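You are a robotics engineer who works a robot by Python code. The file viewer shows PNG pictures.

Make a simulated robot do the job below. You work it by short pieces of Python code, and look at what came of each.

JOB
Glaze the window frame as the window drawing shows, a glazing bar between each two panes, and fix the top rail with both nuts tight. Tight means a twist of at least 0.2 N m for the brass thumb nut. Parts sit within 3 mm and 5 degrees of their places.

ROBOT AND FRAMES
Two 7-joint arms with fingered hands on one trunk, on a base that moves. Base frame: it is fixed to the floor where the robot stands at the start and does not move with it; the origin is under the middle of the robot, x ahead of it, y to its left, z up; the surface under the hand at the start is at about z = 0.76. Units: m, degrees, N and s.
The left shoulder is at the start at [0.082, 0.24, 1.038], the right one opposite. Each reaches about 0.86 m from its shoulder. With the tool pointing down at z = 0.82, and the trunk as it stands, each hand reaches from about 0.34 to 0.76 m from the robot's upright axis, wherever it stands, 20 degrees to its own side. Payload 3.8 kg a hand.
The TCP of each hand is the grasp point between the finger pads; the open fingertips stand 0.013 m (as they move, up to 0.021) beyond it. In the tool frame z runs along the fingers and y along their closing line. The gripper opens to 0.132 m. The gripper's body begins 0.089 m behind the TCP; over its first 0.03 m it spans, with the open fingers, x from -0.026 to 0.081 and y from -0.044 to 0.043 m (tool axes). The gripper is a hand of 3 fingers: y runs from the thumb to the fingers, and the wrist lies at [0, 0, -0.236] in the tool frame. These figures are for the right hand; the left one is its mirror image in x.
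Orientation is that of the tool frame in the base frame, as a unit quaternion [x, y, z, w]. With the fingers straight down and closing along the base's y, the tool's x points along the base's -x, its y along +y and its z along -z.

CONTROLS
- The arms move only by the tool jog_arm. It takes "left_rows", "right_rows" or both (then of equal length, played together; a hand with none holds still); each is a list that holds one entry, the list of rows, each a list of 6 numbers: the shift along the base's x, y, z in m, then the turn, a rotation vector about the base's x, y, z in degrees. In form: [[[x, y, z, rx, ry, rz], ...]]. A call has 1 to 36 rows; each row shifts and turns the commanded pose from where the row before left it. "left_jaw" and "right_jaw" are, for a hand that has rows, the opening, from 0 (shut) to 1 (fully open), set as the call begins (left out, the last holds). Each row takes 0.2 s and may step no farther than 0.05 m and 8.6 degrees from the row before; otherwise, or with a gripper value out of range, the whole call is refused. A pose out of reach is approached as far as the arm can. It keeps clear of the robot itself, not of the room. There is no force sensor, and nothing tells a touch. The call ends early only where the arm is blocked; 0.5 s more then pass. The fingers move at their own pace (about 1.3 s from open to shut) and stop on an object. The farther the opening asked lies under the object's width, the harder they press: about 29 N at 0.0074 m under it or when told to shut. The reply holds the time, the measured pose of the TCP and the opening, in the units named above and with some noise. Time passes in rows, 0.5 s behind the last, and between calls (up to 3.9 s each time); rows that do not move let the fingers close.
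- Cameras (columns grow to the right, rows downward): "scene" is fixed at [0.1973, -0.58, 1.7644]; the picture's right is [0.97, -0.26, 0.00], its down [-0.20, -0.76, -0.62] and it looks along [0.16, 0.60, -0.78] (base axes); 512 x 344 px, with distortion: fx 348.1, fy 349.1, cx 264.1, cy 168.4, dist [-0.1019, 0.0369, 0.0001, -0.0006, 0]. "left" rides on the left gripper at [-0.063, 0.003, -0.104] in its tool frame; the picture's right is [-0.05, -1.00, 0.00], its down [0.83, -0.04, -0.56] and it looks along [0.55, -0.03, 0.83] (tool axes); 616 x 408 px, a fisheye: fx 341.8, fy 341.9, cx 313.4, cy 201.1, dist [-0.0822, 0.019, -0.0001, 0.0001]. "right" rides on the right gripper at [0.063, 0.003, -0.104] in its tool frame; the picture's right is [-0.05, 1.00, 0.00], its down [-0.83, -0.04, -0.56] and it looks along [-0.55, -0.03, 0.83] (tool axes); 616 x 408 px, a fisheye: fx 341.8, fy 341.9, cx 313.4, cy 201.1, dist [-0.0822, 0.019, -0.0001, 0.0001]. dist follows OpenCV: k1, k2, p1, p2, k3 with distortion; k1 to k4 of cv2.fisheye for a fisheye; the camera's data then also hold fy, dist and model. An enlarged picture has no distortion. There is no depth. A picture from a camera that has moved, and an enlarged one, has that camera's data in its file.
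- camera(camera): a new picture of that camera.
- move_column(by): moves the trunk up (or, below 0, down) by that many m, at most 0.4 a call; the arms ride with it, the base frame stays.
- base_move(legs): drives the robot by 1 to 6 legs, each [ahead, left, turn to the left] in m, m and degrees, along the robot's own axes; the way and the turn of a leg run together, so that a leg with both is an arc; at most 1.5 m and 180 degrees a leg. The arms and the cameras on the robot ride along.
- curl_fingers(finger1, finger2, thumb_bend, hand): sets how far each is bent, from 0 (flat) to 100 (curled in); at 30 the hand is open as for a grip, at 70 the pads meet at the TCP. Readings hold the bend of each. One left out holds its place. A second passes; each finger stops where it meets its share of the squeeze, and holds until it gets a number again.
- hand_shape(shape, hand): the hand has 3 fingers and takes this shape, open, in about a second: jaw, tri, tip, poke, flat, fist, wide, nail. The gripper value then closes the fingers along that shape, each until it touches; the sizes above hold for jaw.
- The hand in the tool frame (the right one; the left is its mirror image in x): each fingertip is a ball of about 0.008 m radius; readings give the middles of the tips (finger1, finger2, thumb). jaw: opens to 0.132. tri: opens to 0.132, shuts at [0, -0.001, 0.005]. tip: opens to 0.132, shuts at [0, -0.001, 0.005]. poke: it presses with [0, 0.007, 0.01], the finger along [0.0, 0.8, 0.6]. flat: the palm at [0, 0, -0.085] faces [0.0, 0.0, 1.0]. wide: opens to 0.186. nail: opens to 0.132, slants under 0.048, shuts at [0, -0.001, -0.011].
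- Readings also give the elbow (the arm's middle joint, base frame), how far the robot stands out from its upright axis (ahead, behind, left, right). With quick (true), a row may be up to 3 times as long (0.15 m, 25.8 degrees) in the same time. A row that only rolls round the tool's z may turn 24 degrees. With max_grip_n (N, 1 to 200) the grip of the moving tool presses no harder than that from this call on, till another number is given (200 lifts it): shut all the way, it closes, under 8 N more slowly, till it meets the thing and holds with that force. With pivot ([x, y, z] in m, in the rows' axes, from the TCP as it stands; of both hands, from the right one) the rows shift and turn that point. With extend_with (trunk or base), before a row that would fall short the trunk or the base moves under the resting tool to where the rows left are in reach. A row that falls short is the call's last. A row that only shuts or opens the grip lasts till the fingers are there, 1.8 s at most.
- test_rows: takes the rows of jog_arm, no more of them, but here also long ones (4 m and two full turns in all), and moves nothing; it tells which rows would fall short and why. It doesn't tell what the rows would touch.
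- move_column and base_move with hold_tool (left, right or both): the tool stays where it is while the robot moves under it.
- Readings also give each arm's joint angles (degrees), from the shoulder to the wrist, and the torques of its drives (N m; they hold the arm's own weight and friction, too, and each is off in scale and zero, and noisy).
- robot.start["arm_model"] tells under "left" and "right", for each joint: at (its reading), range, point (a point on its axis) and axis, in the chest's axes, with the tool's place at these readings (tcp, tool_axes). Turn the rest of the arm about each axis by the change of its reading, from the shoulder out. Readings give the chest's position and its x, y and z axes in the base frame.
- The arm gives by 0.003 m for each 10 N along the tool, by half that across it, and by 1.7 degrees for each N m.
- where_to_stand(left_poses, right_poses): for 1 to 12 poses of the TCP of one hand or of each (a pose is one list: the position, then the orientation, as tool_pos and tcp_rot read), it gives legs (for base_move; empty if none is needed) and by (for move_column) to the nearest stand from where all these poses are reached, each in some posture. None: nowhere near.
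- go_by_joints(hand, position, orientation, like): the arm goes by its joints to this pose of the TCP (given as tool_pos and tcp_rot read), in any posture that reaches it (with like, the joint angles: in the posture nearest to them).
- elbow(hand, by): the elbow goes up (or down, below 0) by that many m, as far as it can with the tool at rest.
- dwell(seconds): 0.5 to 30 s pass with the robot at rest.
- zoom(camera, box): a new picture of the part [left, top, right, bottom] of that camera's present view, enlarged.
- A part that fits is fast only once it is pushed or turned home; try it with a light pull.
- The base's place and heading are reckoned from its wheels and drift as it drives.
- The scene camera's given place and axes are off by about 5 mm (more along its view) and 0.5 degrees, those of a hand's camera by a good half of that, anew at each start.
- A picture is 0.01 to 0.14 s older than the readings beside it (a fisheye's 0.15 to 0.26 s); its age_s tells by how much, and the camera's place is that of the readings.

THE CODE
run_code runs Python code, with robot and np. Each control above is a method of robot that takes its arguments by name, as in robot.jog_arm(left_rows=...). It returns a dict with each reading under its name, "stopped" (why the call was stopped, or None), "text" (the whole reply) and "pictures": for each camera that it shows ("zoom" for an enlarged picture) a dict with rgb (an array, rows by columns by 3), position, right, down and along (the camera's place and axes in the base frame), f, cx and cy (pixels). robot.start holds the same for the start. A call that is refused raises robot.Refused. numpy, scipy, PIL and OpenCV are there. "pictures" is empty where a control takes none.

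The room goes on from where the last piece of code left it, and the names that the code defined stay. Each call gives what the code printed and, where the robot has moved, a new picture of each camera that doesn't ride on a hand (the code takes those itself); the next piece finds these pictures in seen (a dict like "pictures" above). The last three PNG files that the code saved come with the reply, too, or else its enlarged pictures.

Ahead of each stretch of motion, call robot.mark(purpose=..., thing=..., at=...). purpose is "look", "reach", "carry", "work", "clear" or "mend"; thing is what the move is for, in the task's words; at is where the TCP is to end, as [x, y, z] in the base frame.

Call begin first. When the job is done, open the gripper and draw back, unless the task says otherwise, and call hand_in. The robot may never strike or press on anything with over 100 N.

Request:
begin()

```text
The code runs in /workdir/runs/start0.
time: 0.0
left_tool_pos: [0.2937, 0.3269, 1.1525]
left_tcp_rot: [-0.001, 1.0, 0.0, 0.0]
left_opening: 0.132
left_shape: jaw
left_bend: [30.0, 30.0, 30.0]
left_fingertips: [[-0.011, 0.0738, 0.0053], [0.0127, 0.0745, 0.0053], [0.0, -0.0751, 0.0041]]
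left_joint angles: [53.8, 129.3, 20.4, 106.6, -36.8, 115.1, -46.6]
left_joint torques: [3.64, 5.66, 3.32, -4.83, -0.03, -0.06, -0.11]
left_elbow: [0.0937, 0.4915, 1.2403]
right_tool_pos: [0.3014, 0.0317, 1.1978]
right_tcp_rot: [0.0, 1.0, 0.001, 0.0]
right_opening: 0.1316
right_shape: jaw
right_bend: [30.0, 30.0, 30.0]
right_fingertips: [[0.0121, 0.074, 0.0047], [-0.0119, 0.0734, 0.0056], [-0.0009, -0.0743, 0.0038]]
right_joint angles: [158.6, 37.6, -58.6, 84.6, -47.2, 115.2, -170.1]
right_joint torques: [7.38, 3.9, 4.23, -5.23, 0.04, -0.01, 0.0]
right_elbow: [0.3258, -0.2286, 1.2938]
trunk travel left (down, up): [-0.35, 0.132]
robot x, y, heading: [0.0011, -0.0025, -0.2]
stands out: [0.399, 0.28, 0.572, 0.301]
chest position: [0.0461, 0.0004, 1.0494]
chest axes: [[0.874, 0.0, -0.4859], [0.0, 1.0, 0.0], [0.4859, 0.0, 0.874]]
at 0 s; pictures: scene
```

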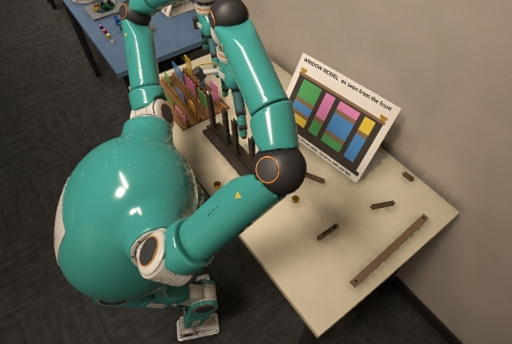

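```python
from PIL import Image
import pickle
def save(p,name,scale=1):
    im=Image.fromarray(p['rgb'])
    if scale!=1: im=im.resize((int(im.width*scale),int(im.height*scale)),Image.LANCZOS)
    im.save(name)
print(robot.start.keys())
print(robot.start['arm_model'])
r=robot.zoom(camera='scene',box=[270,45,410,190]); save(r['pictures']['zoom'],'z1.png')
print(r['text'])
print({k:v for k,v in r['pictures']['zoom'].items() if k!='rgb'}, r['pictures']['zoom']['rgb'].shape)
l=robot.camera(camera='left'); save(l['pictures']['left'],'l.png',2)
rr=robot.camera(camera='right'); save(rr['pictures']['right'],'r.png',2)
print({k:v for k,v in l['pictures']['left'].items() if k!='rgb'})
print({k:v for k,v in rr['pictures']['right'].items() if k!='rgb'})
```

```text
dict_keys(['stopped', 'text', 'time', 'left_tool_pos', 'left_tcp_rot', 'left_opening', 'left_shape', 'left_bend', 'left_fingertips', 'left_joint angles', 'left_joint torques', 'left_elbow', 'right_tool_pos', 'right_tcp_rot', 'right_opening', 'right_shape', 'right_bend', 'right_fingertips', 'right_joint angles', 'right_joint torques', 'right_elbow', 'trunk travel left (down, up)', 'robot x, y, heading', 'stands out', 'chest position', 'chest axes', 'pictures', 'arm_model'])
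{'left': {'at': [53.75, 129.35, 20.41, 106.58, -36.83, 115.13, -46.56], 'range': [[-66.0, 170.0], [-23.0, 147.0], [-147.0, 147.0], [2.0, 144.0], [-164.0, 164.0], [-115.0, 115.0], [-172.0, 172.0]], 'point': [[0.02, 0.1739, 0.0], [0.0365, 0.2404, 0.008], [0.007, 0.3196, 0.055], [-0.0529, 0.4925, 0.1905], [-0.024, 0.453, 0.2774], [0.0505, 0.3271, 0.4172], [0.0772, 0.3271, 0.3691]], 'axis': [[0.0, -0.9553, -0.2955], [0.5913, -0.2383, 0.7704], [0.3042, -0.8189, -0.4868], [0.9062, 0.4063, -0.1172], [-0.3683, 0.6222, -0.6908], [0.6008, 0.7263, 0.3339], [-0.486, 0.0003, 0.874]], 'slides': [False, False, False, False, False, False, False], 'tcp': [0.1654, 0.327, 0.2106], 'tool_axes': [[-0.874, -0.0003, -0.486], [-0.0001, 1.0, -0.0004], [0.486, -0.0003, -0.874]]}, 'right': {'at': [158.6, 37.58, -58.62, 84.57, -47.22, 115.16, -170.14], 'range': [[-66.0, 170.0], [-23.0, 147.0], [-147.0, 147.0], [2.0, 144.0], [-164.0, 164.0], [-115.0, 115.0], [-172.0, 172.0]], 'point': [[0.02, -0.1739, 0.0], [0.0274, -0.2313, 0.0376], [0.0605, -0.2385, 0.1282], [0.1266, -0.2287, 0.3458], [0.1051, -0.1486, 0.4011], [0.0359, 0.0318, 0.4613], [0.0626, 0.0319, 0.4132]], 'axis': [[0.0, -0.9553, 0.2955], [0.931, -0.1078, -0.3486], [0.3421, -0.075, 0.9367], [-0.8611, -0.4241, 0.2805], [-0.3422, 0.8914, 0.2973], [-0.8609, -0.1706, -0.4794], [0.4864, 0.0011, -0.8738]], 'slides': [False, False, False, False, False, False, False], 'tcp': [0.1508, 0.0321, 0.2548], 'tool_axes': [[-0.8738, 0.0006, -0.4864], [0.0, 1.0, 0.0013], [0.4864, 0.0011, -0.8738]]}}
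2.32 times; it has an f, cx and cy of its own
{'position': array([ 0.1973, -0.58  ,  1.7644]), 'right': array([ 0.9656, -0.2599,  0.    ]), 'down': array([-0.2035, -0.756 , -0.6221]), 'along': array([ 0.1617,  0.6007, -0.7829]), 'f': 809.1, 'cx': 74.2, 'cy': 294.5, 'age_s': 0.042} (346, 512, 3)
{'position': array([0.3567, 0.3302, 1.2572]), 'right': array([ 5.190e-02, -9.986e-01,  1.000e-04]), 'down': array([-0.8309, -0.0432,  0.5548]), 'along': array([-0.554 , -0.0289, -0.832 ]), 'f': 341.8, 'cx': 313.4, 'cy': 201.1, 'fy': 341.9, 'dist': array([-0.0822,  0.019 , -0.0001,  0.0001]), 'model': 'fisheye', 'age_s': 0.233}
{'position': array([0.2406, 0.0339, 1.3024]), 'right': array([5.240e-02, 9.986e-01, 7.000e-04]), 'down': array([ 0.8304, -0.044 ,  0.5556]), 'along': array([ 0.5548, -0.0285, -0.8315]), 'f': 341.8, 'cx': 313.4, 'cy': 201.1, 'fy': 341.9, 'dist': array([-0.0822,  0.019 , -0.0001,  0.0001]), 'model': 'fisheye', 'age_s': 0.167}
at 0 s; pictures: z1.png, l.png, r.png
```

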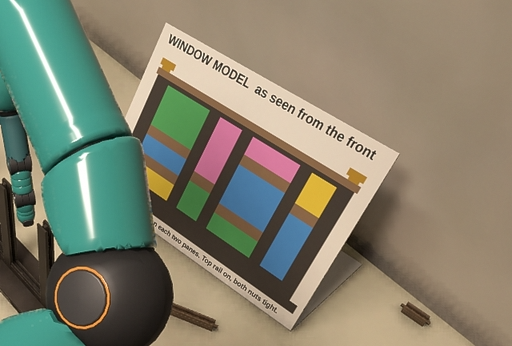

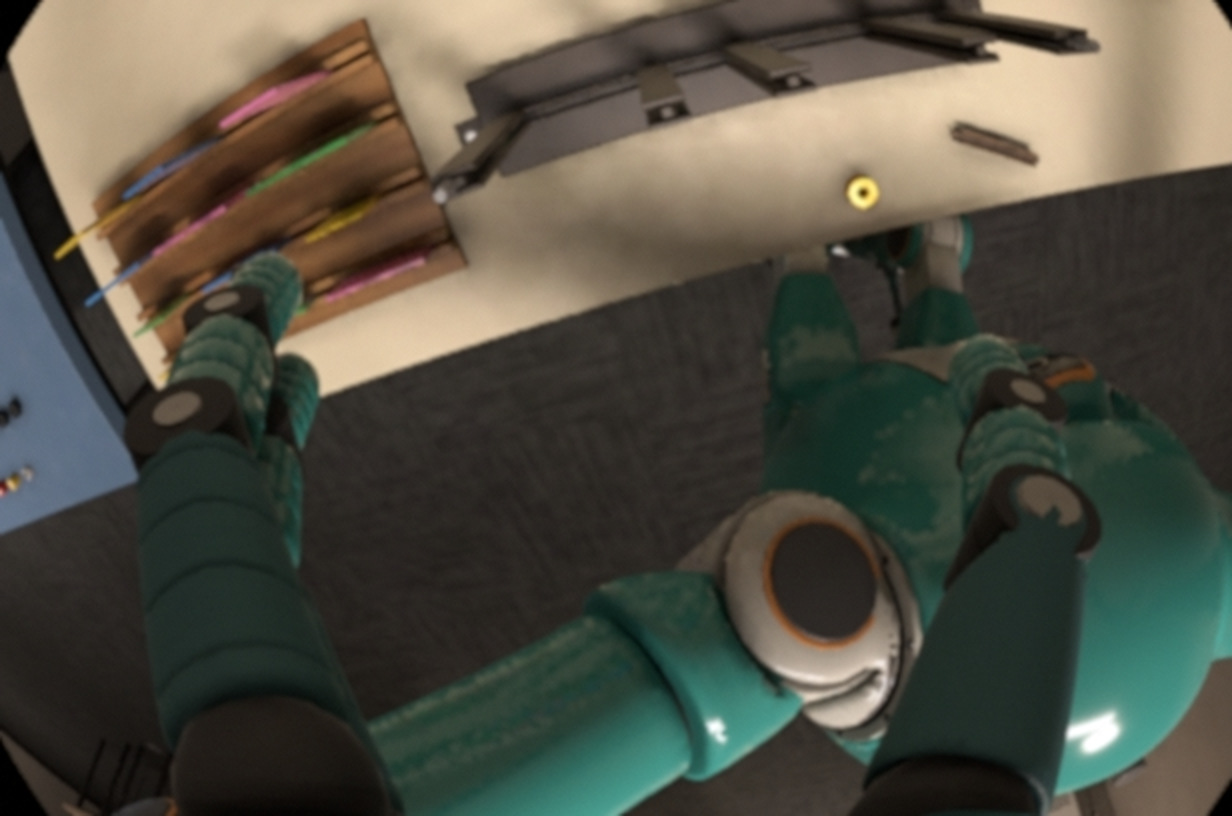

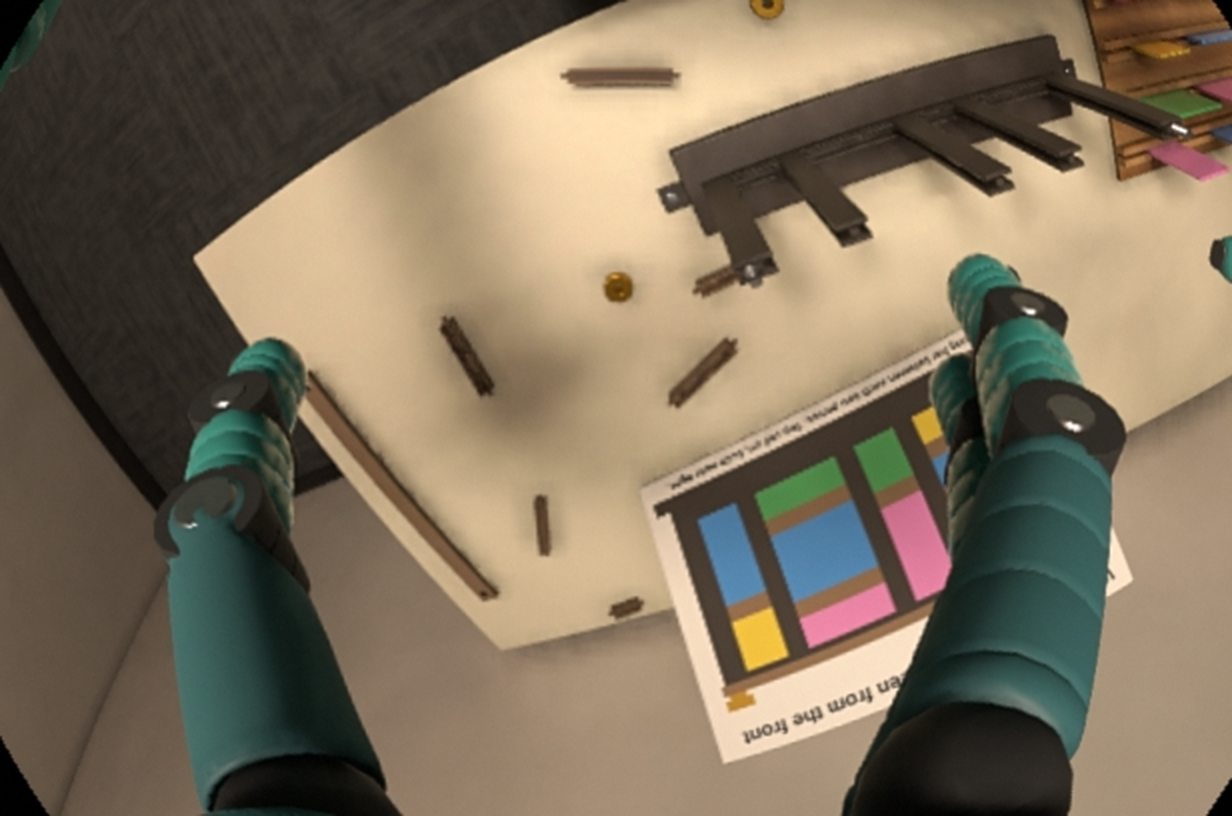

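```python
import cv2
from scipy.spatial.transform import Rotation as Rot
P={}
def zoom(cam,box,name=None,scale=2):
    r=robot.zoom(camera=cam,box=box); p=r['pictures']['zoom']
    if name:
        P[name]=p; save(p,name+'.png',scale)
    return p
def cam(c,name,scale=2):
    p=robot.camera(camera=c)['pictures'][c]; P[name]=p; save(p,name+'.png',scale); return p
P['l0']=l['pictures']['left']; P['r0']=rr['pictures']['right']; P['s0']=robot.start['pictures']['scene']
print({k:v for k,v in P['s0'].items() if k!='rgb'})
zoom('right',[310,150,580,390],'a1')
zoom('right',[320,0,616,160],'a2')
zoom('scene',[150,45,270,200],'a3')
for k in ['a1','a2','a3']: print({k:v for k,v in P[k].items() if k!='rgb'},P[k]['rgb'].shape)
```

```text
{'position': array([ 0.1973, -0.58  ,  1.7644]), 'right': array([ 0.9656, -0.2599,  0.    ]), 'down': array([-0.2035, -0.756 , -0.6221]), 'along': array([ 0.1617,  0.6007, -0.7829]), 'f': 348.1, 'cx': 264.1, 'cy': 168.4, 'fy': 349.1, 'dist': array([-1.019e-01,  3.690e-02,  1.000e-04, -6.000e-04,  0.000e+00]), 'model': 'radial', 'age_s': 0.042}
{'position': array([0.2406, 0.0339, 1.3024]), 'right': array([5.240e-02, 9.986e-01, 7.000e-04]), 'down': array([ 0.8304, -0.044 ,  0.5556]), 'along': array([ 0.5548, -0.0285, -0.8315]), 'f': 457.1, 'cx': 5.1, 'cy': 138.9, 'age_s': 0.167} (616, 616, 3)
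{'position': array([0.2406, 0.0339, 1.3024]), 'right': array([5.240e-02, 9.986e-01, 7.000e-04]), 'down': array([ 0.8304, -0.044 ,  0.5556]), 'along': array([ 0.5548, -0.0285, -0.8315]), 'f': 289.8, 'cx': -5.8, 'cy': 621.4, 'age_s': 0.167} (616, 616, 3)
{'position': array([ 0.1973, -0.58  ,  1.7644]), 'right': array([ 0.9656, -0.2599,  0.    ]), 'down': array([-0.2035, -0.756 , -0.6221]), 'along': array([ 0.1617,  0.6007, -0.7829]), 'f': 762.8, 'cx': 377.1, 'cy': 275.7, 'age_s': 0.042} (346, 512, 3)
at 0 s; pictures: a1.png, a2.png, a3.png
```

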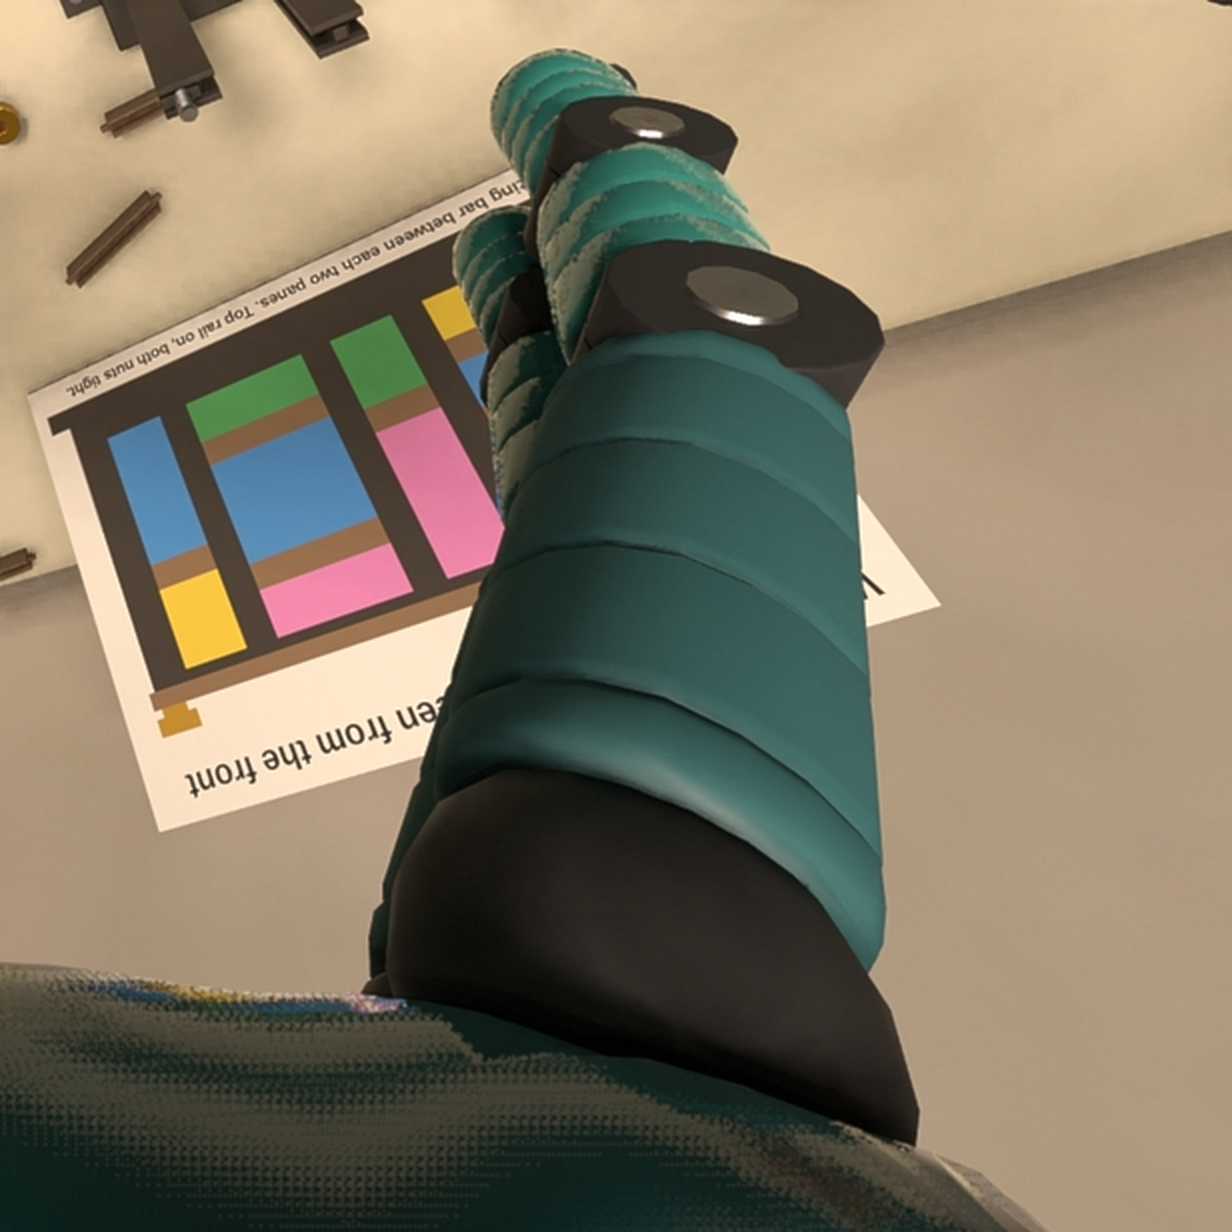

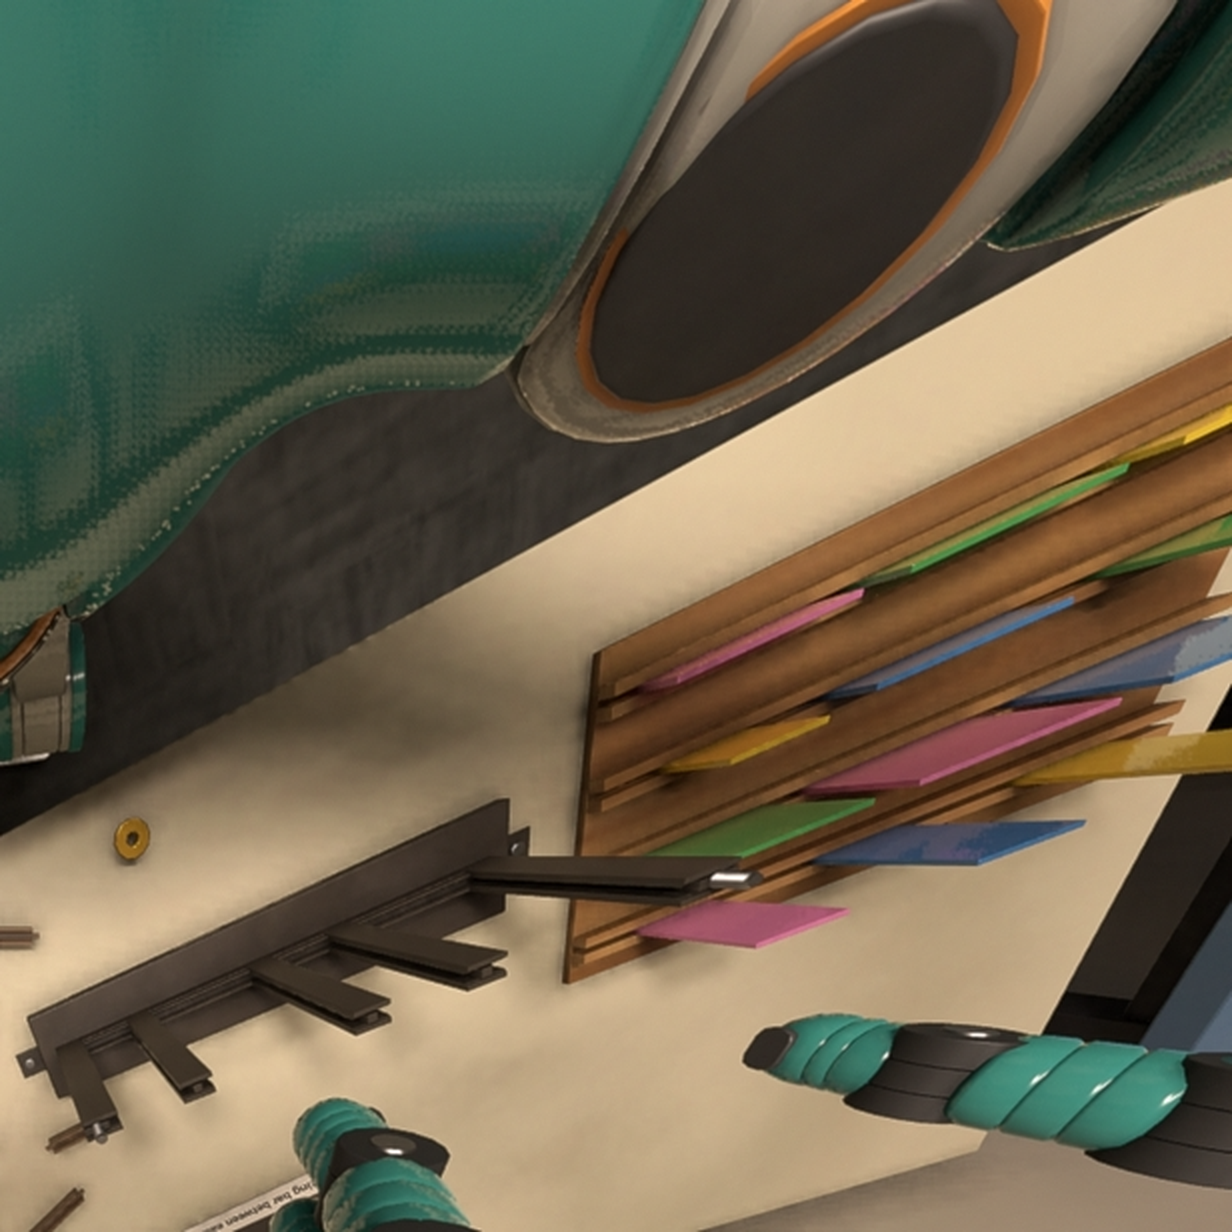

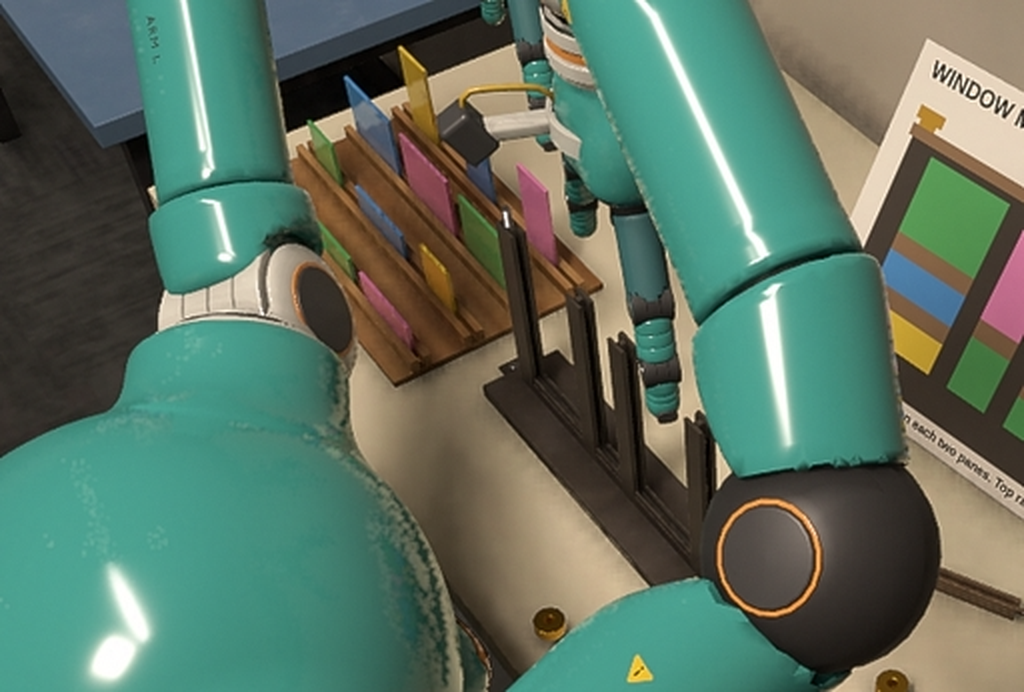

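```python
def ray(p,u,v):
    if 'dist' in p:
        K=np.array([[p['f'],0,p['cx']],[0,p['fy'],p['cy']],[0,0,1.]])
        pt=np.array([[[u,v]]],float)
        if p['model']=='fisheye': x,y=cv2.fisheye.undistortPoints(pt,K,np.array(p['dist'],float))[0,0]
        else: x,y=cv2.undistortPoints(pt,K,np.array(p['dist'],float))[0,0]
    else: x,y=(u-p['cx'])/p['f'],(v-p['cy'])/p['f']
    d=x*np.array(p['right'])+y*np.array(p['down'])+np.array(p['along'])
    return np.array(p['position']),d/np.linalg.norm(d)
def proj(p,X):
    X=np.atleast_2d(np.array(X,float))-p['position']
    c=np.stack([X@p['right'],X@p['down'],X@p['along']],1)
    if 'dist' in p:
        K=np.array([[p['f'],0,p['cx']],[0,p['fy'],p['cy']],[0,0,1.]])
        if p['model']=='fisheye': uv=cv2.fisheye.projectPoints(c[:,None,:],np.zeros(3),np.zeros(3),K,np.array(p['dist'],float))[0][:,0]
        else: uv=cv2.projectPoints(c,np.zeros(3),np.zeros(3),K,np.array(p['dist'],float))[0][:,0]
    else: uv=np.stack([c[:,0]/c[:,2]*p['f']+p['cx'],c[:,1]/c[:,2]*p['f']+p['cy']],1)
    return uv.squeeze()
def onz(p,u,v,z):
    o,d=ray(p,u,v); return o+d*(z-o[2])/d[2]
def tri(obs):
    A=np.zeros((3,3));b=np.zeros(3);R=[]
    for p,u,v in obs:
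        o,d=ray(p,u,v); M=np.eye(3)-np.outer(d,d);A+=M;b+=M@o;R.append((o,M))
    X=np.linalg.solve(A,b)
    return X,[round(float(np.linalg.norm(M@(X-o)))*1000,1) for o,M in R]
def S(name,u,v,s=2): # pixel in an s-times saved picture -> observation
    return (P[name],(u+0.5)/s-0.5,(v+0.5)/s-0.5)
np.set_printoptions(precision=4,suppress=True)
zoom('right',[325,70,445,170],'b1')
zoom('right',[440,10,610,110],'b2')
zoom('right',[200,120,320,220],'b3')
```

```text
at 0 s; pictures: b1.png, b2.png, b3.png
```

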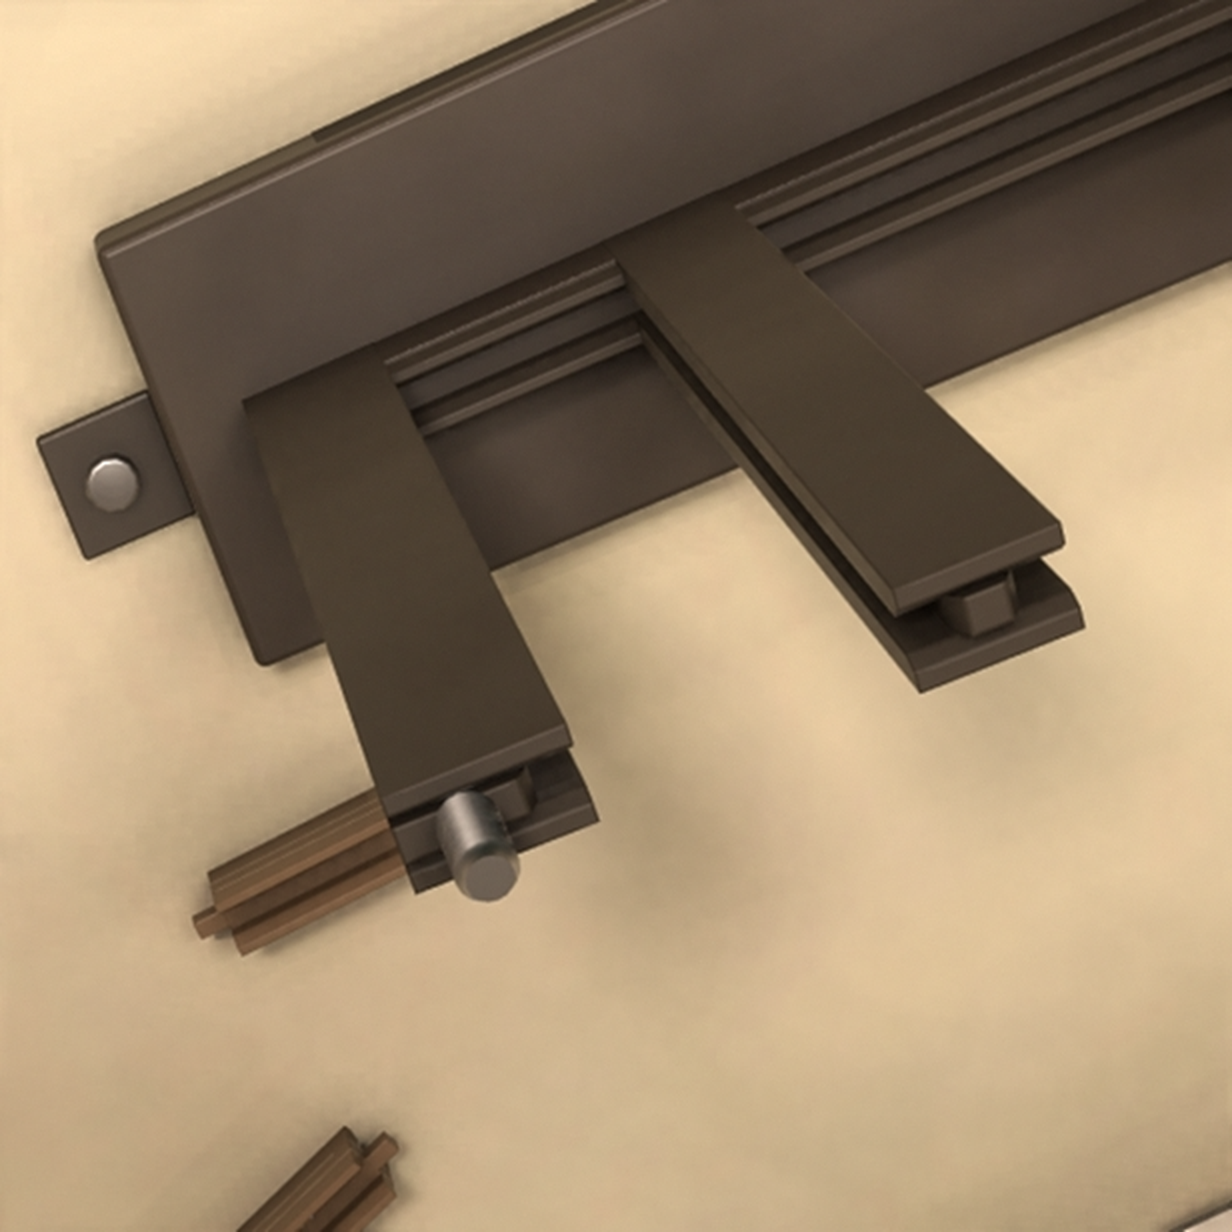

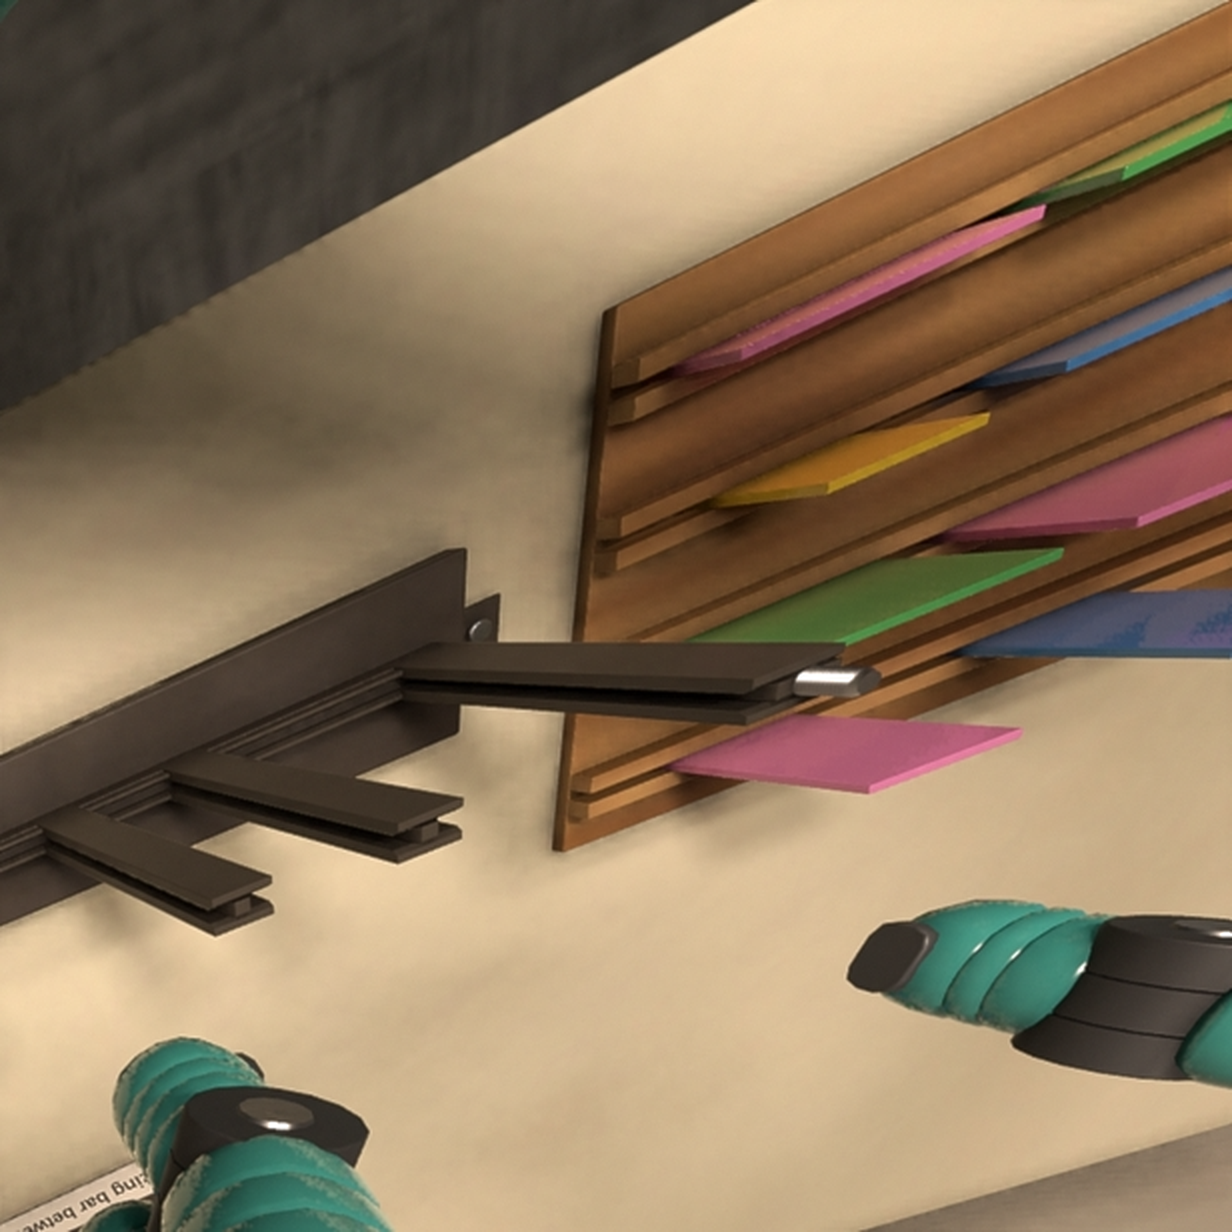

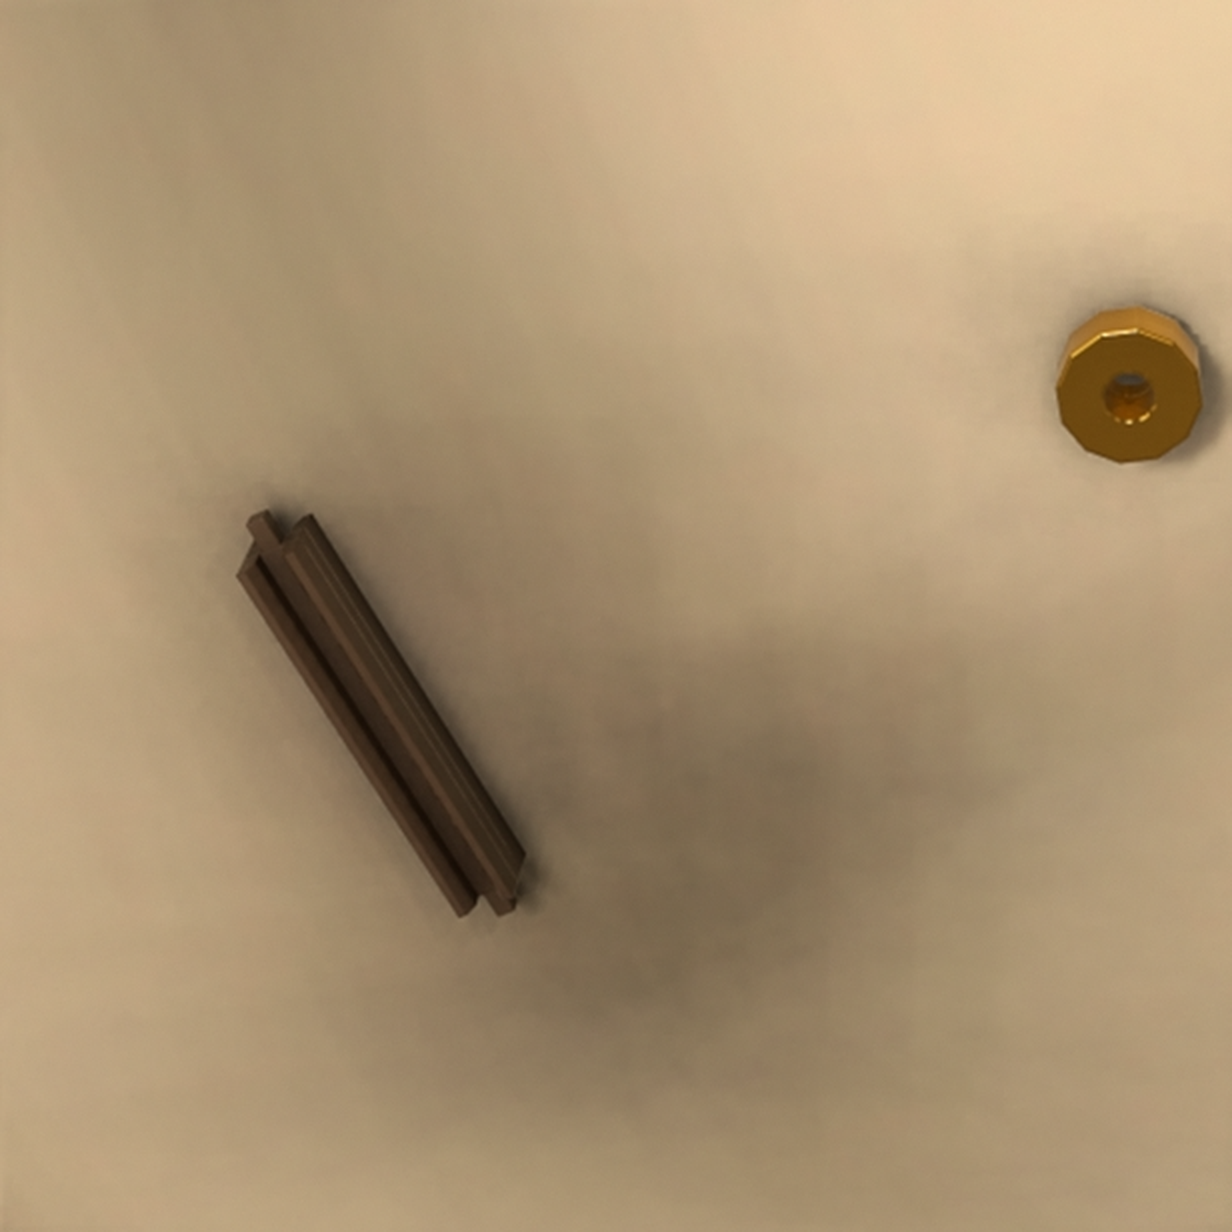

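```python
zoom('left',[200,10,360,120],'c1')
zoom('left',[340,0,560,110],'c2')
zoom('left',[20,0,240,200],'c3')
```

```text
at 0 s; pictures: c1.png, c2.png, c3.png
```

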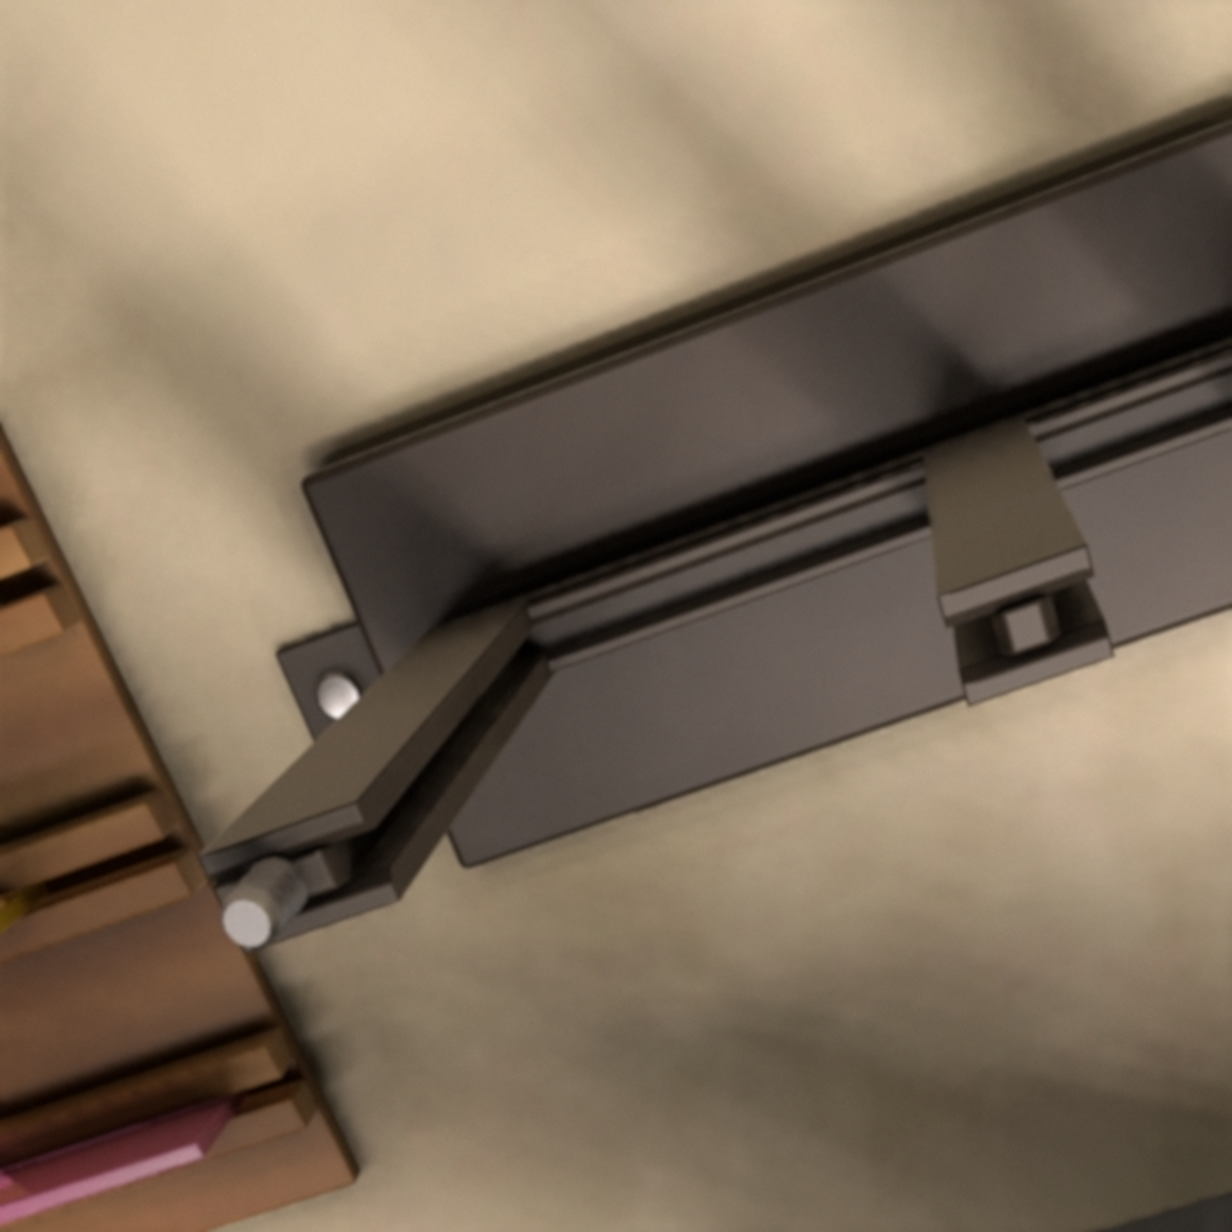

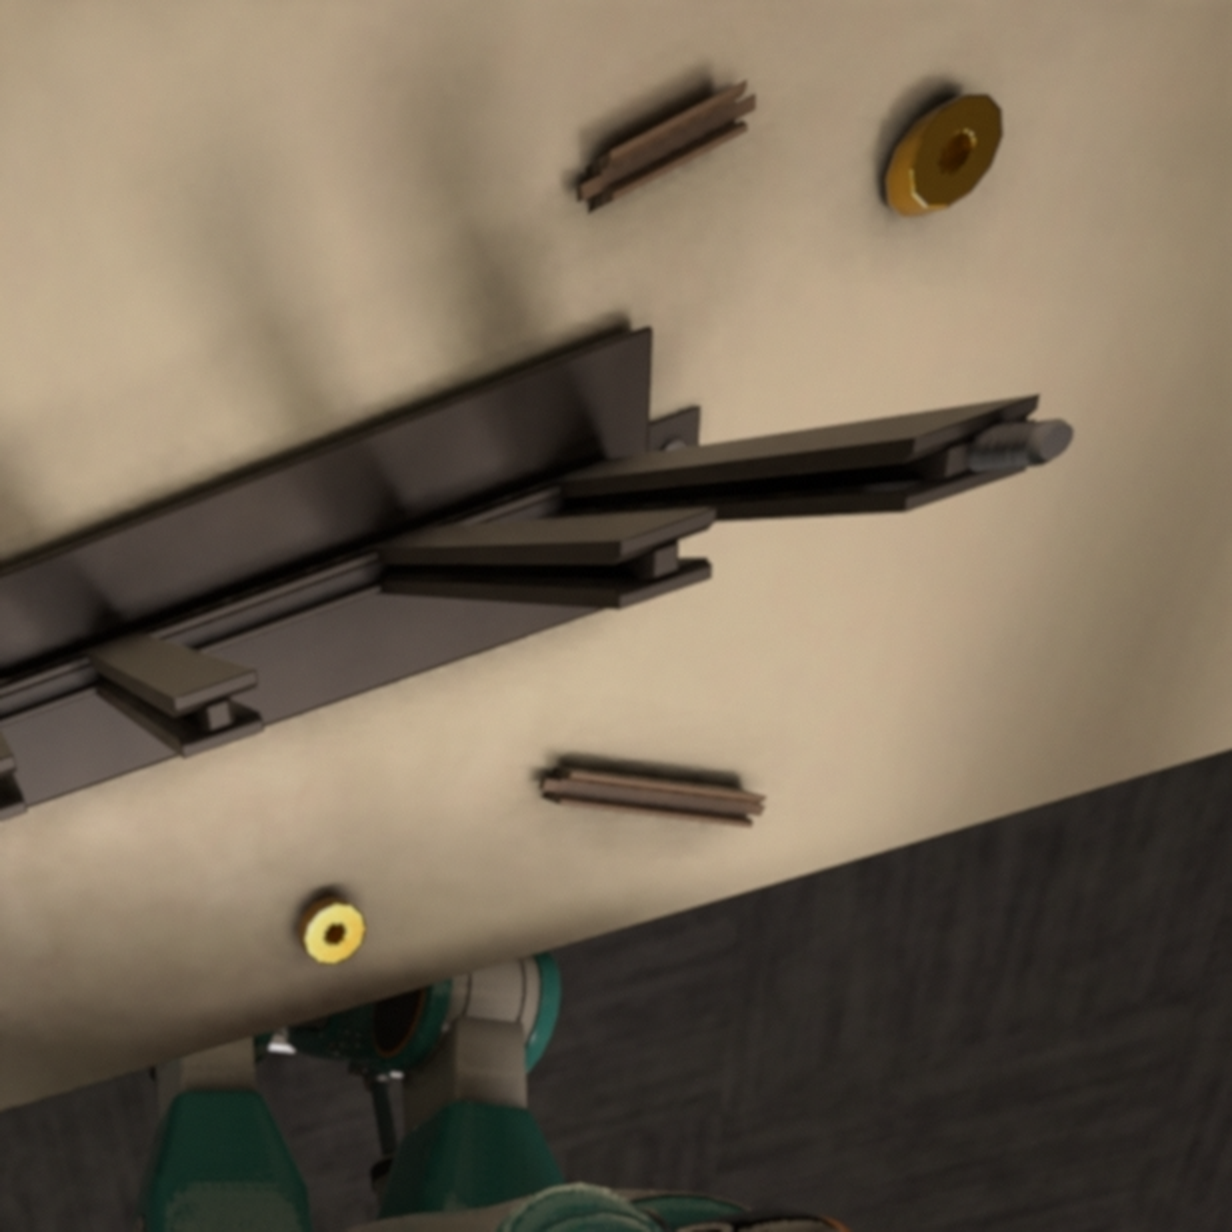

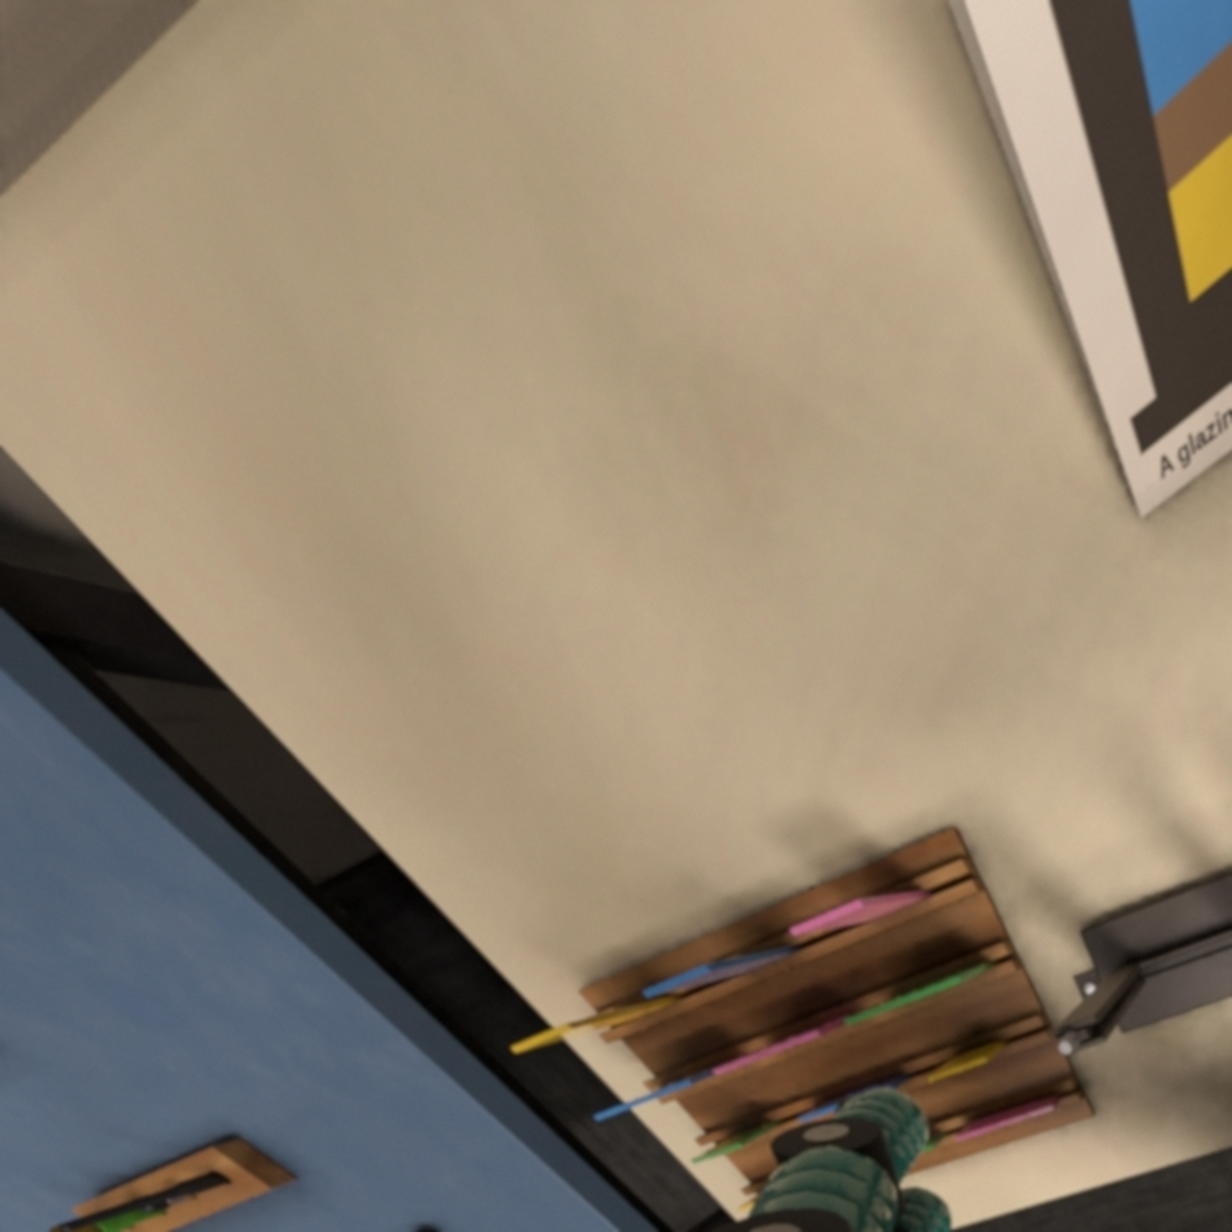

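```python
pts={
'studL':[S('c1',247,923),S('b2',868,683),S('a3',506,208)],
'studL2':[S('c1',247,923),S('b2',868,683)],
'studR':[S('b1',490,876),S('c2',1050,441)],
'p2':[S('c1',1026,625),S('b2',428,832)],
'p3':[S('c2',220,715),S('b2',241,908)],
'p4':[S('b1',988,610),S('c2',663,558)],
'scrL':[S('c1',338,695),S('b2',479,629)],
'nut1':[S('c2',334,933),S('a2',132,838),S('a3',549,620)],
'nut1b':[S('c2',334,933),S('a2',132,838)],
'nut2':[S('c2',957,151),S('b3',1128,398)],
'baseLfront':[S('c1',465,866),S('b2',466,549),S('a3',484,387)],
'baseLback':[S('c1',305,483),S('b2',459,731)],
'baseRback':[S('c2',651,329),S('b1',262,664)],
'rackfr':[S('c1',355,1175),S('b2',618,308),S('a3',396,381)],
}
for k,v in pts.items(): print(k,*tri(v))
```

```text
studL [0.2669 0.4099 0.9732] [5.4, 6.0, 10.9]
studL2 [0.2705 0.4099 0.9667] [0.1, 0.1]
studR [0.3904 0.0968 0.9674] [0.0, 0.0]
p2 [0.309  0.3093 0.9485] [0.1, 0.1]
p3 [0.3306 0.2527 0.9493] [0.3, 0.3]
p4 [0.3674 0.1576 0.9491] [0.1, 0.1]
scrL [0.2576 0.4424 0.7597] [0.9, 0.9]
nut1 [0.2324 0.1447 0.7812] [5.5, 5.1, 9.1]
nut1b [0.2352 0.1421 0.7712] [0.3, 0.3]
nut2 [0.4791 0.0147 0.7755] [0.5, 0.5]
baseLfront [0.223  0.4147 0.7789] [6.0, 5.2, 10.6]
baseLback [0.299  0.443  0.7707] [0.9, 0.9]
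baseRback [0.4342 0.0899 0.7731] [0.3, 0.3]
rackfr [0.1473 0.4471 0.7718] [7.2, 5.4, 12.1]
at 0 s; pictures: none, as the robot has not moved
```

```python
zoom('scene',[280,55,400,185],'d1',3)
zoom('scene',[155,50,230,135],'d2',3)
zoom('left',[60,25,225,150],'d3')
```

```text
at 0 s; pictures: d1.png, d2.png, d3.png
```

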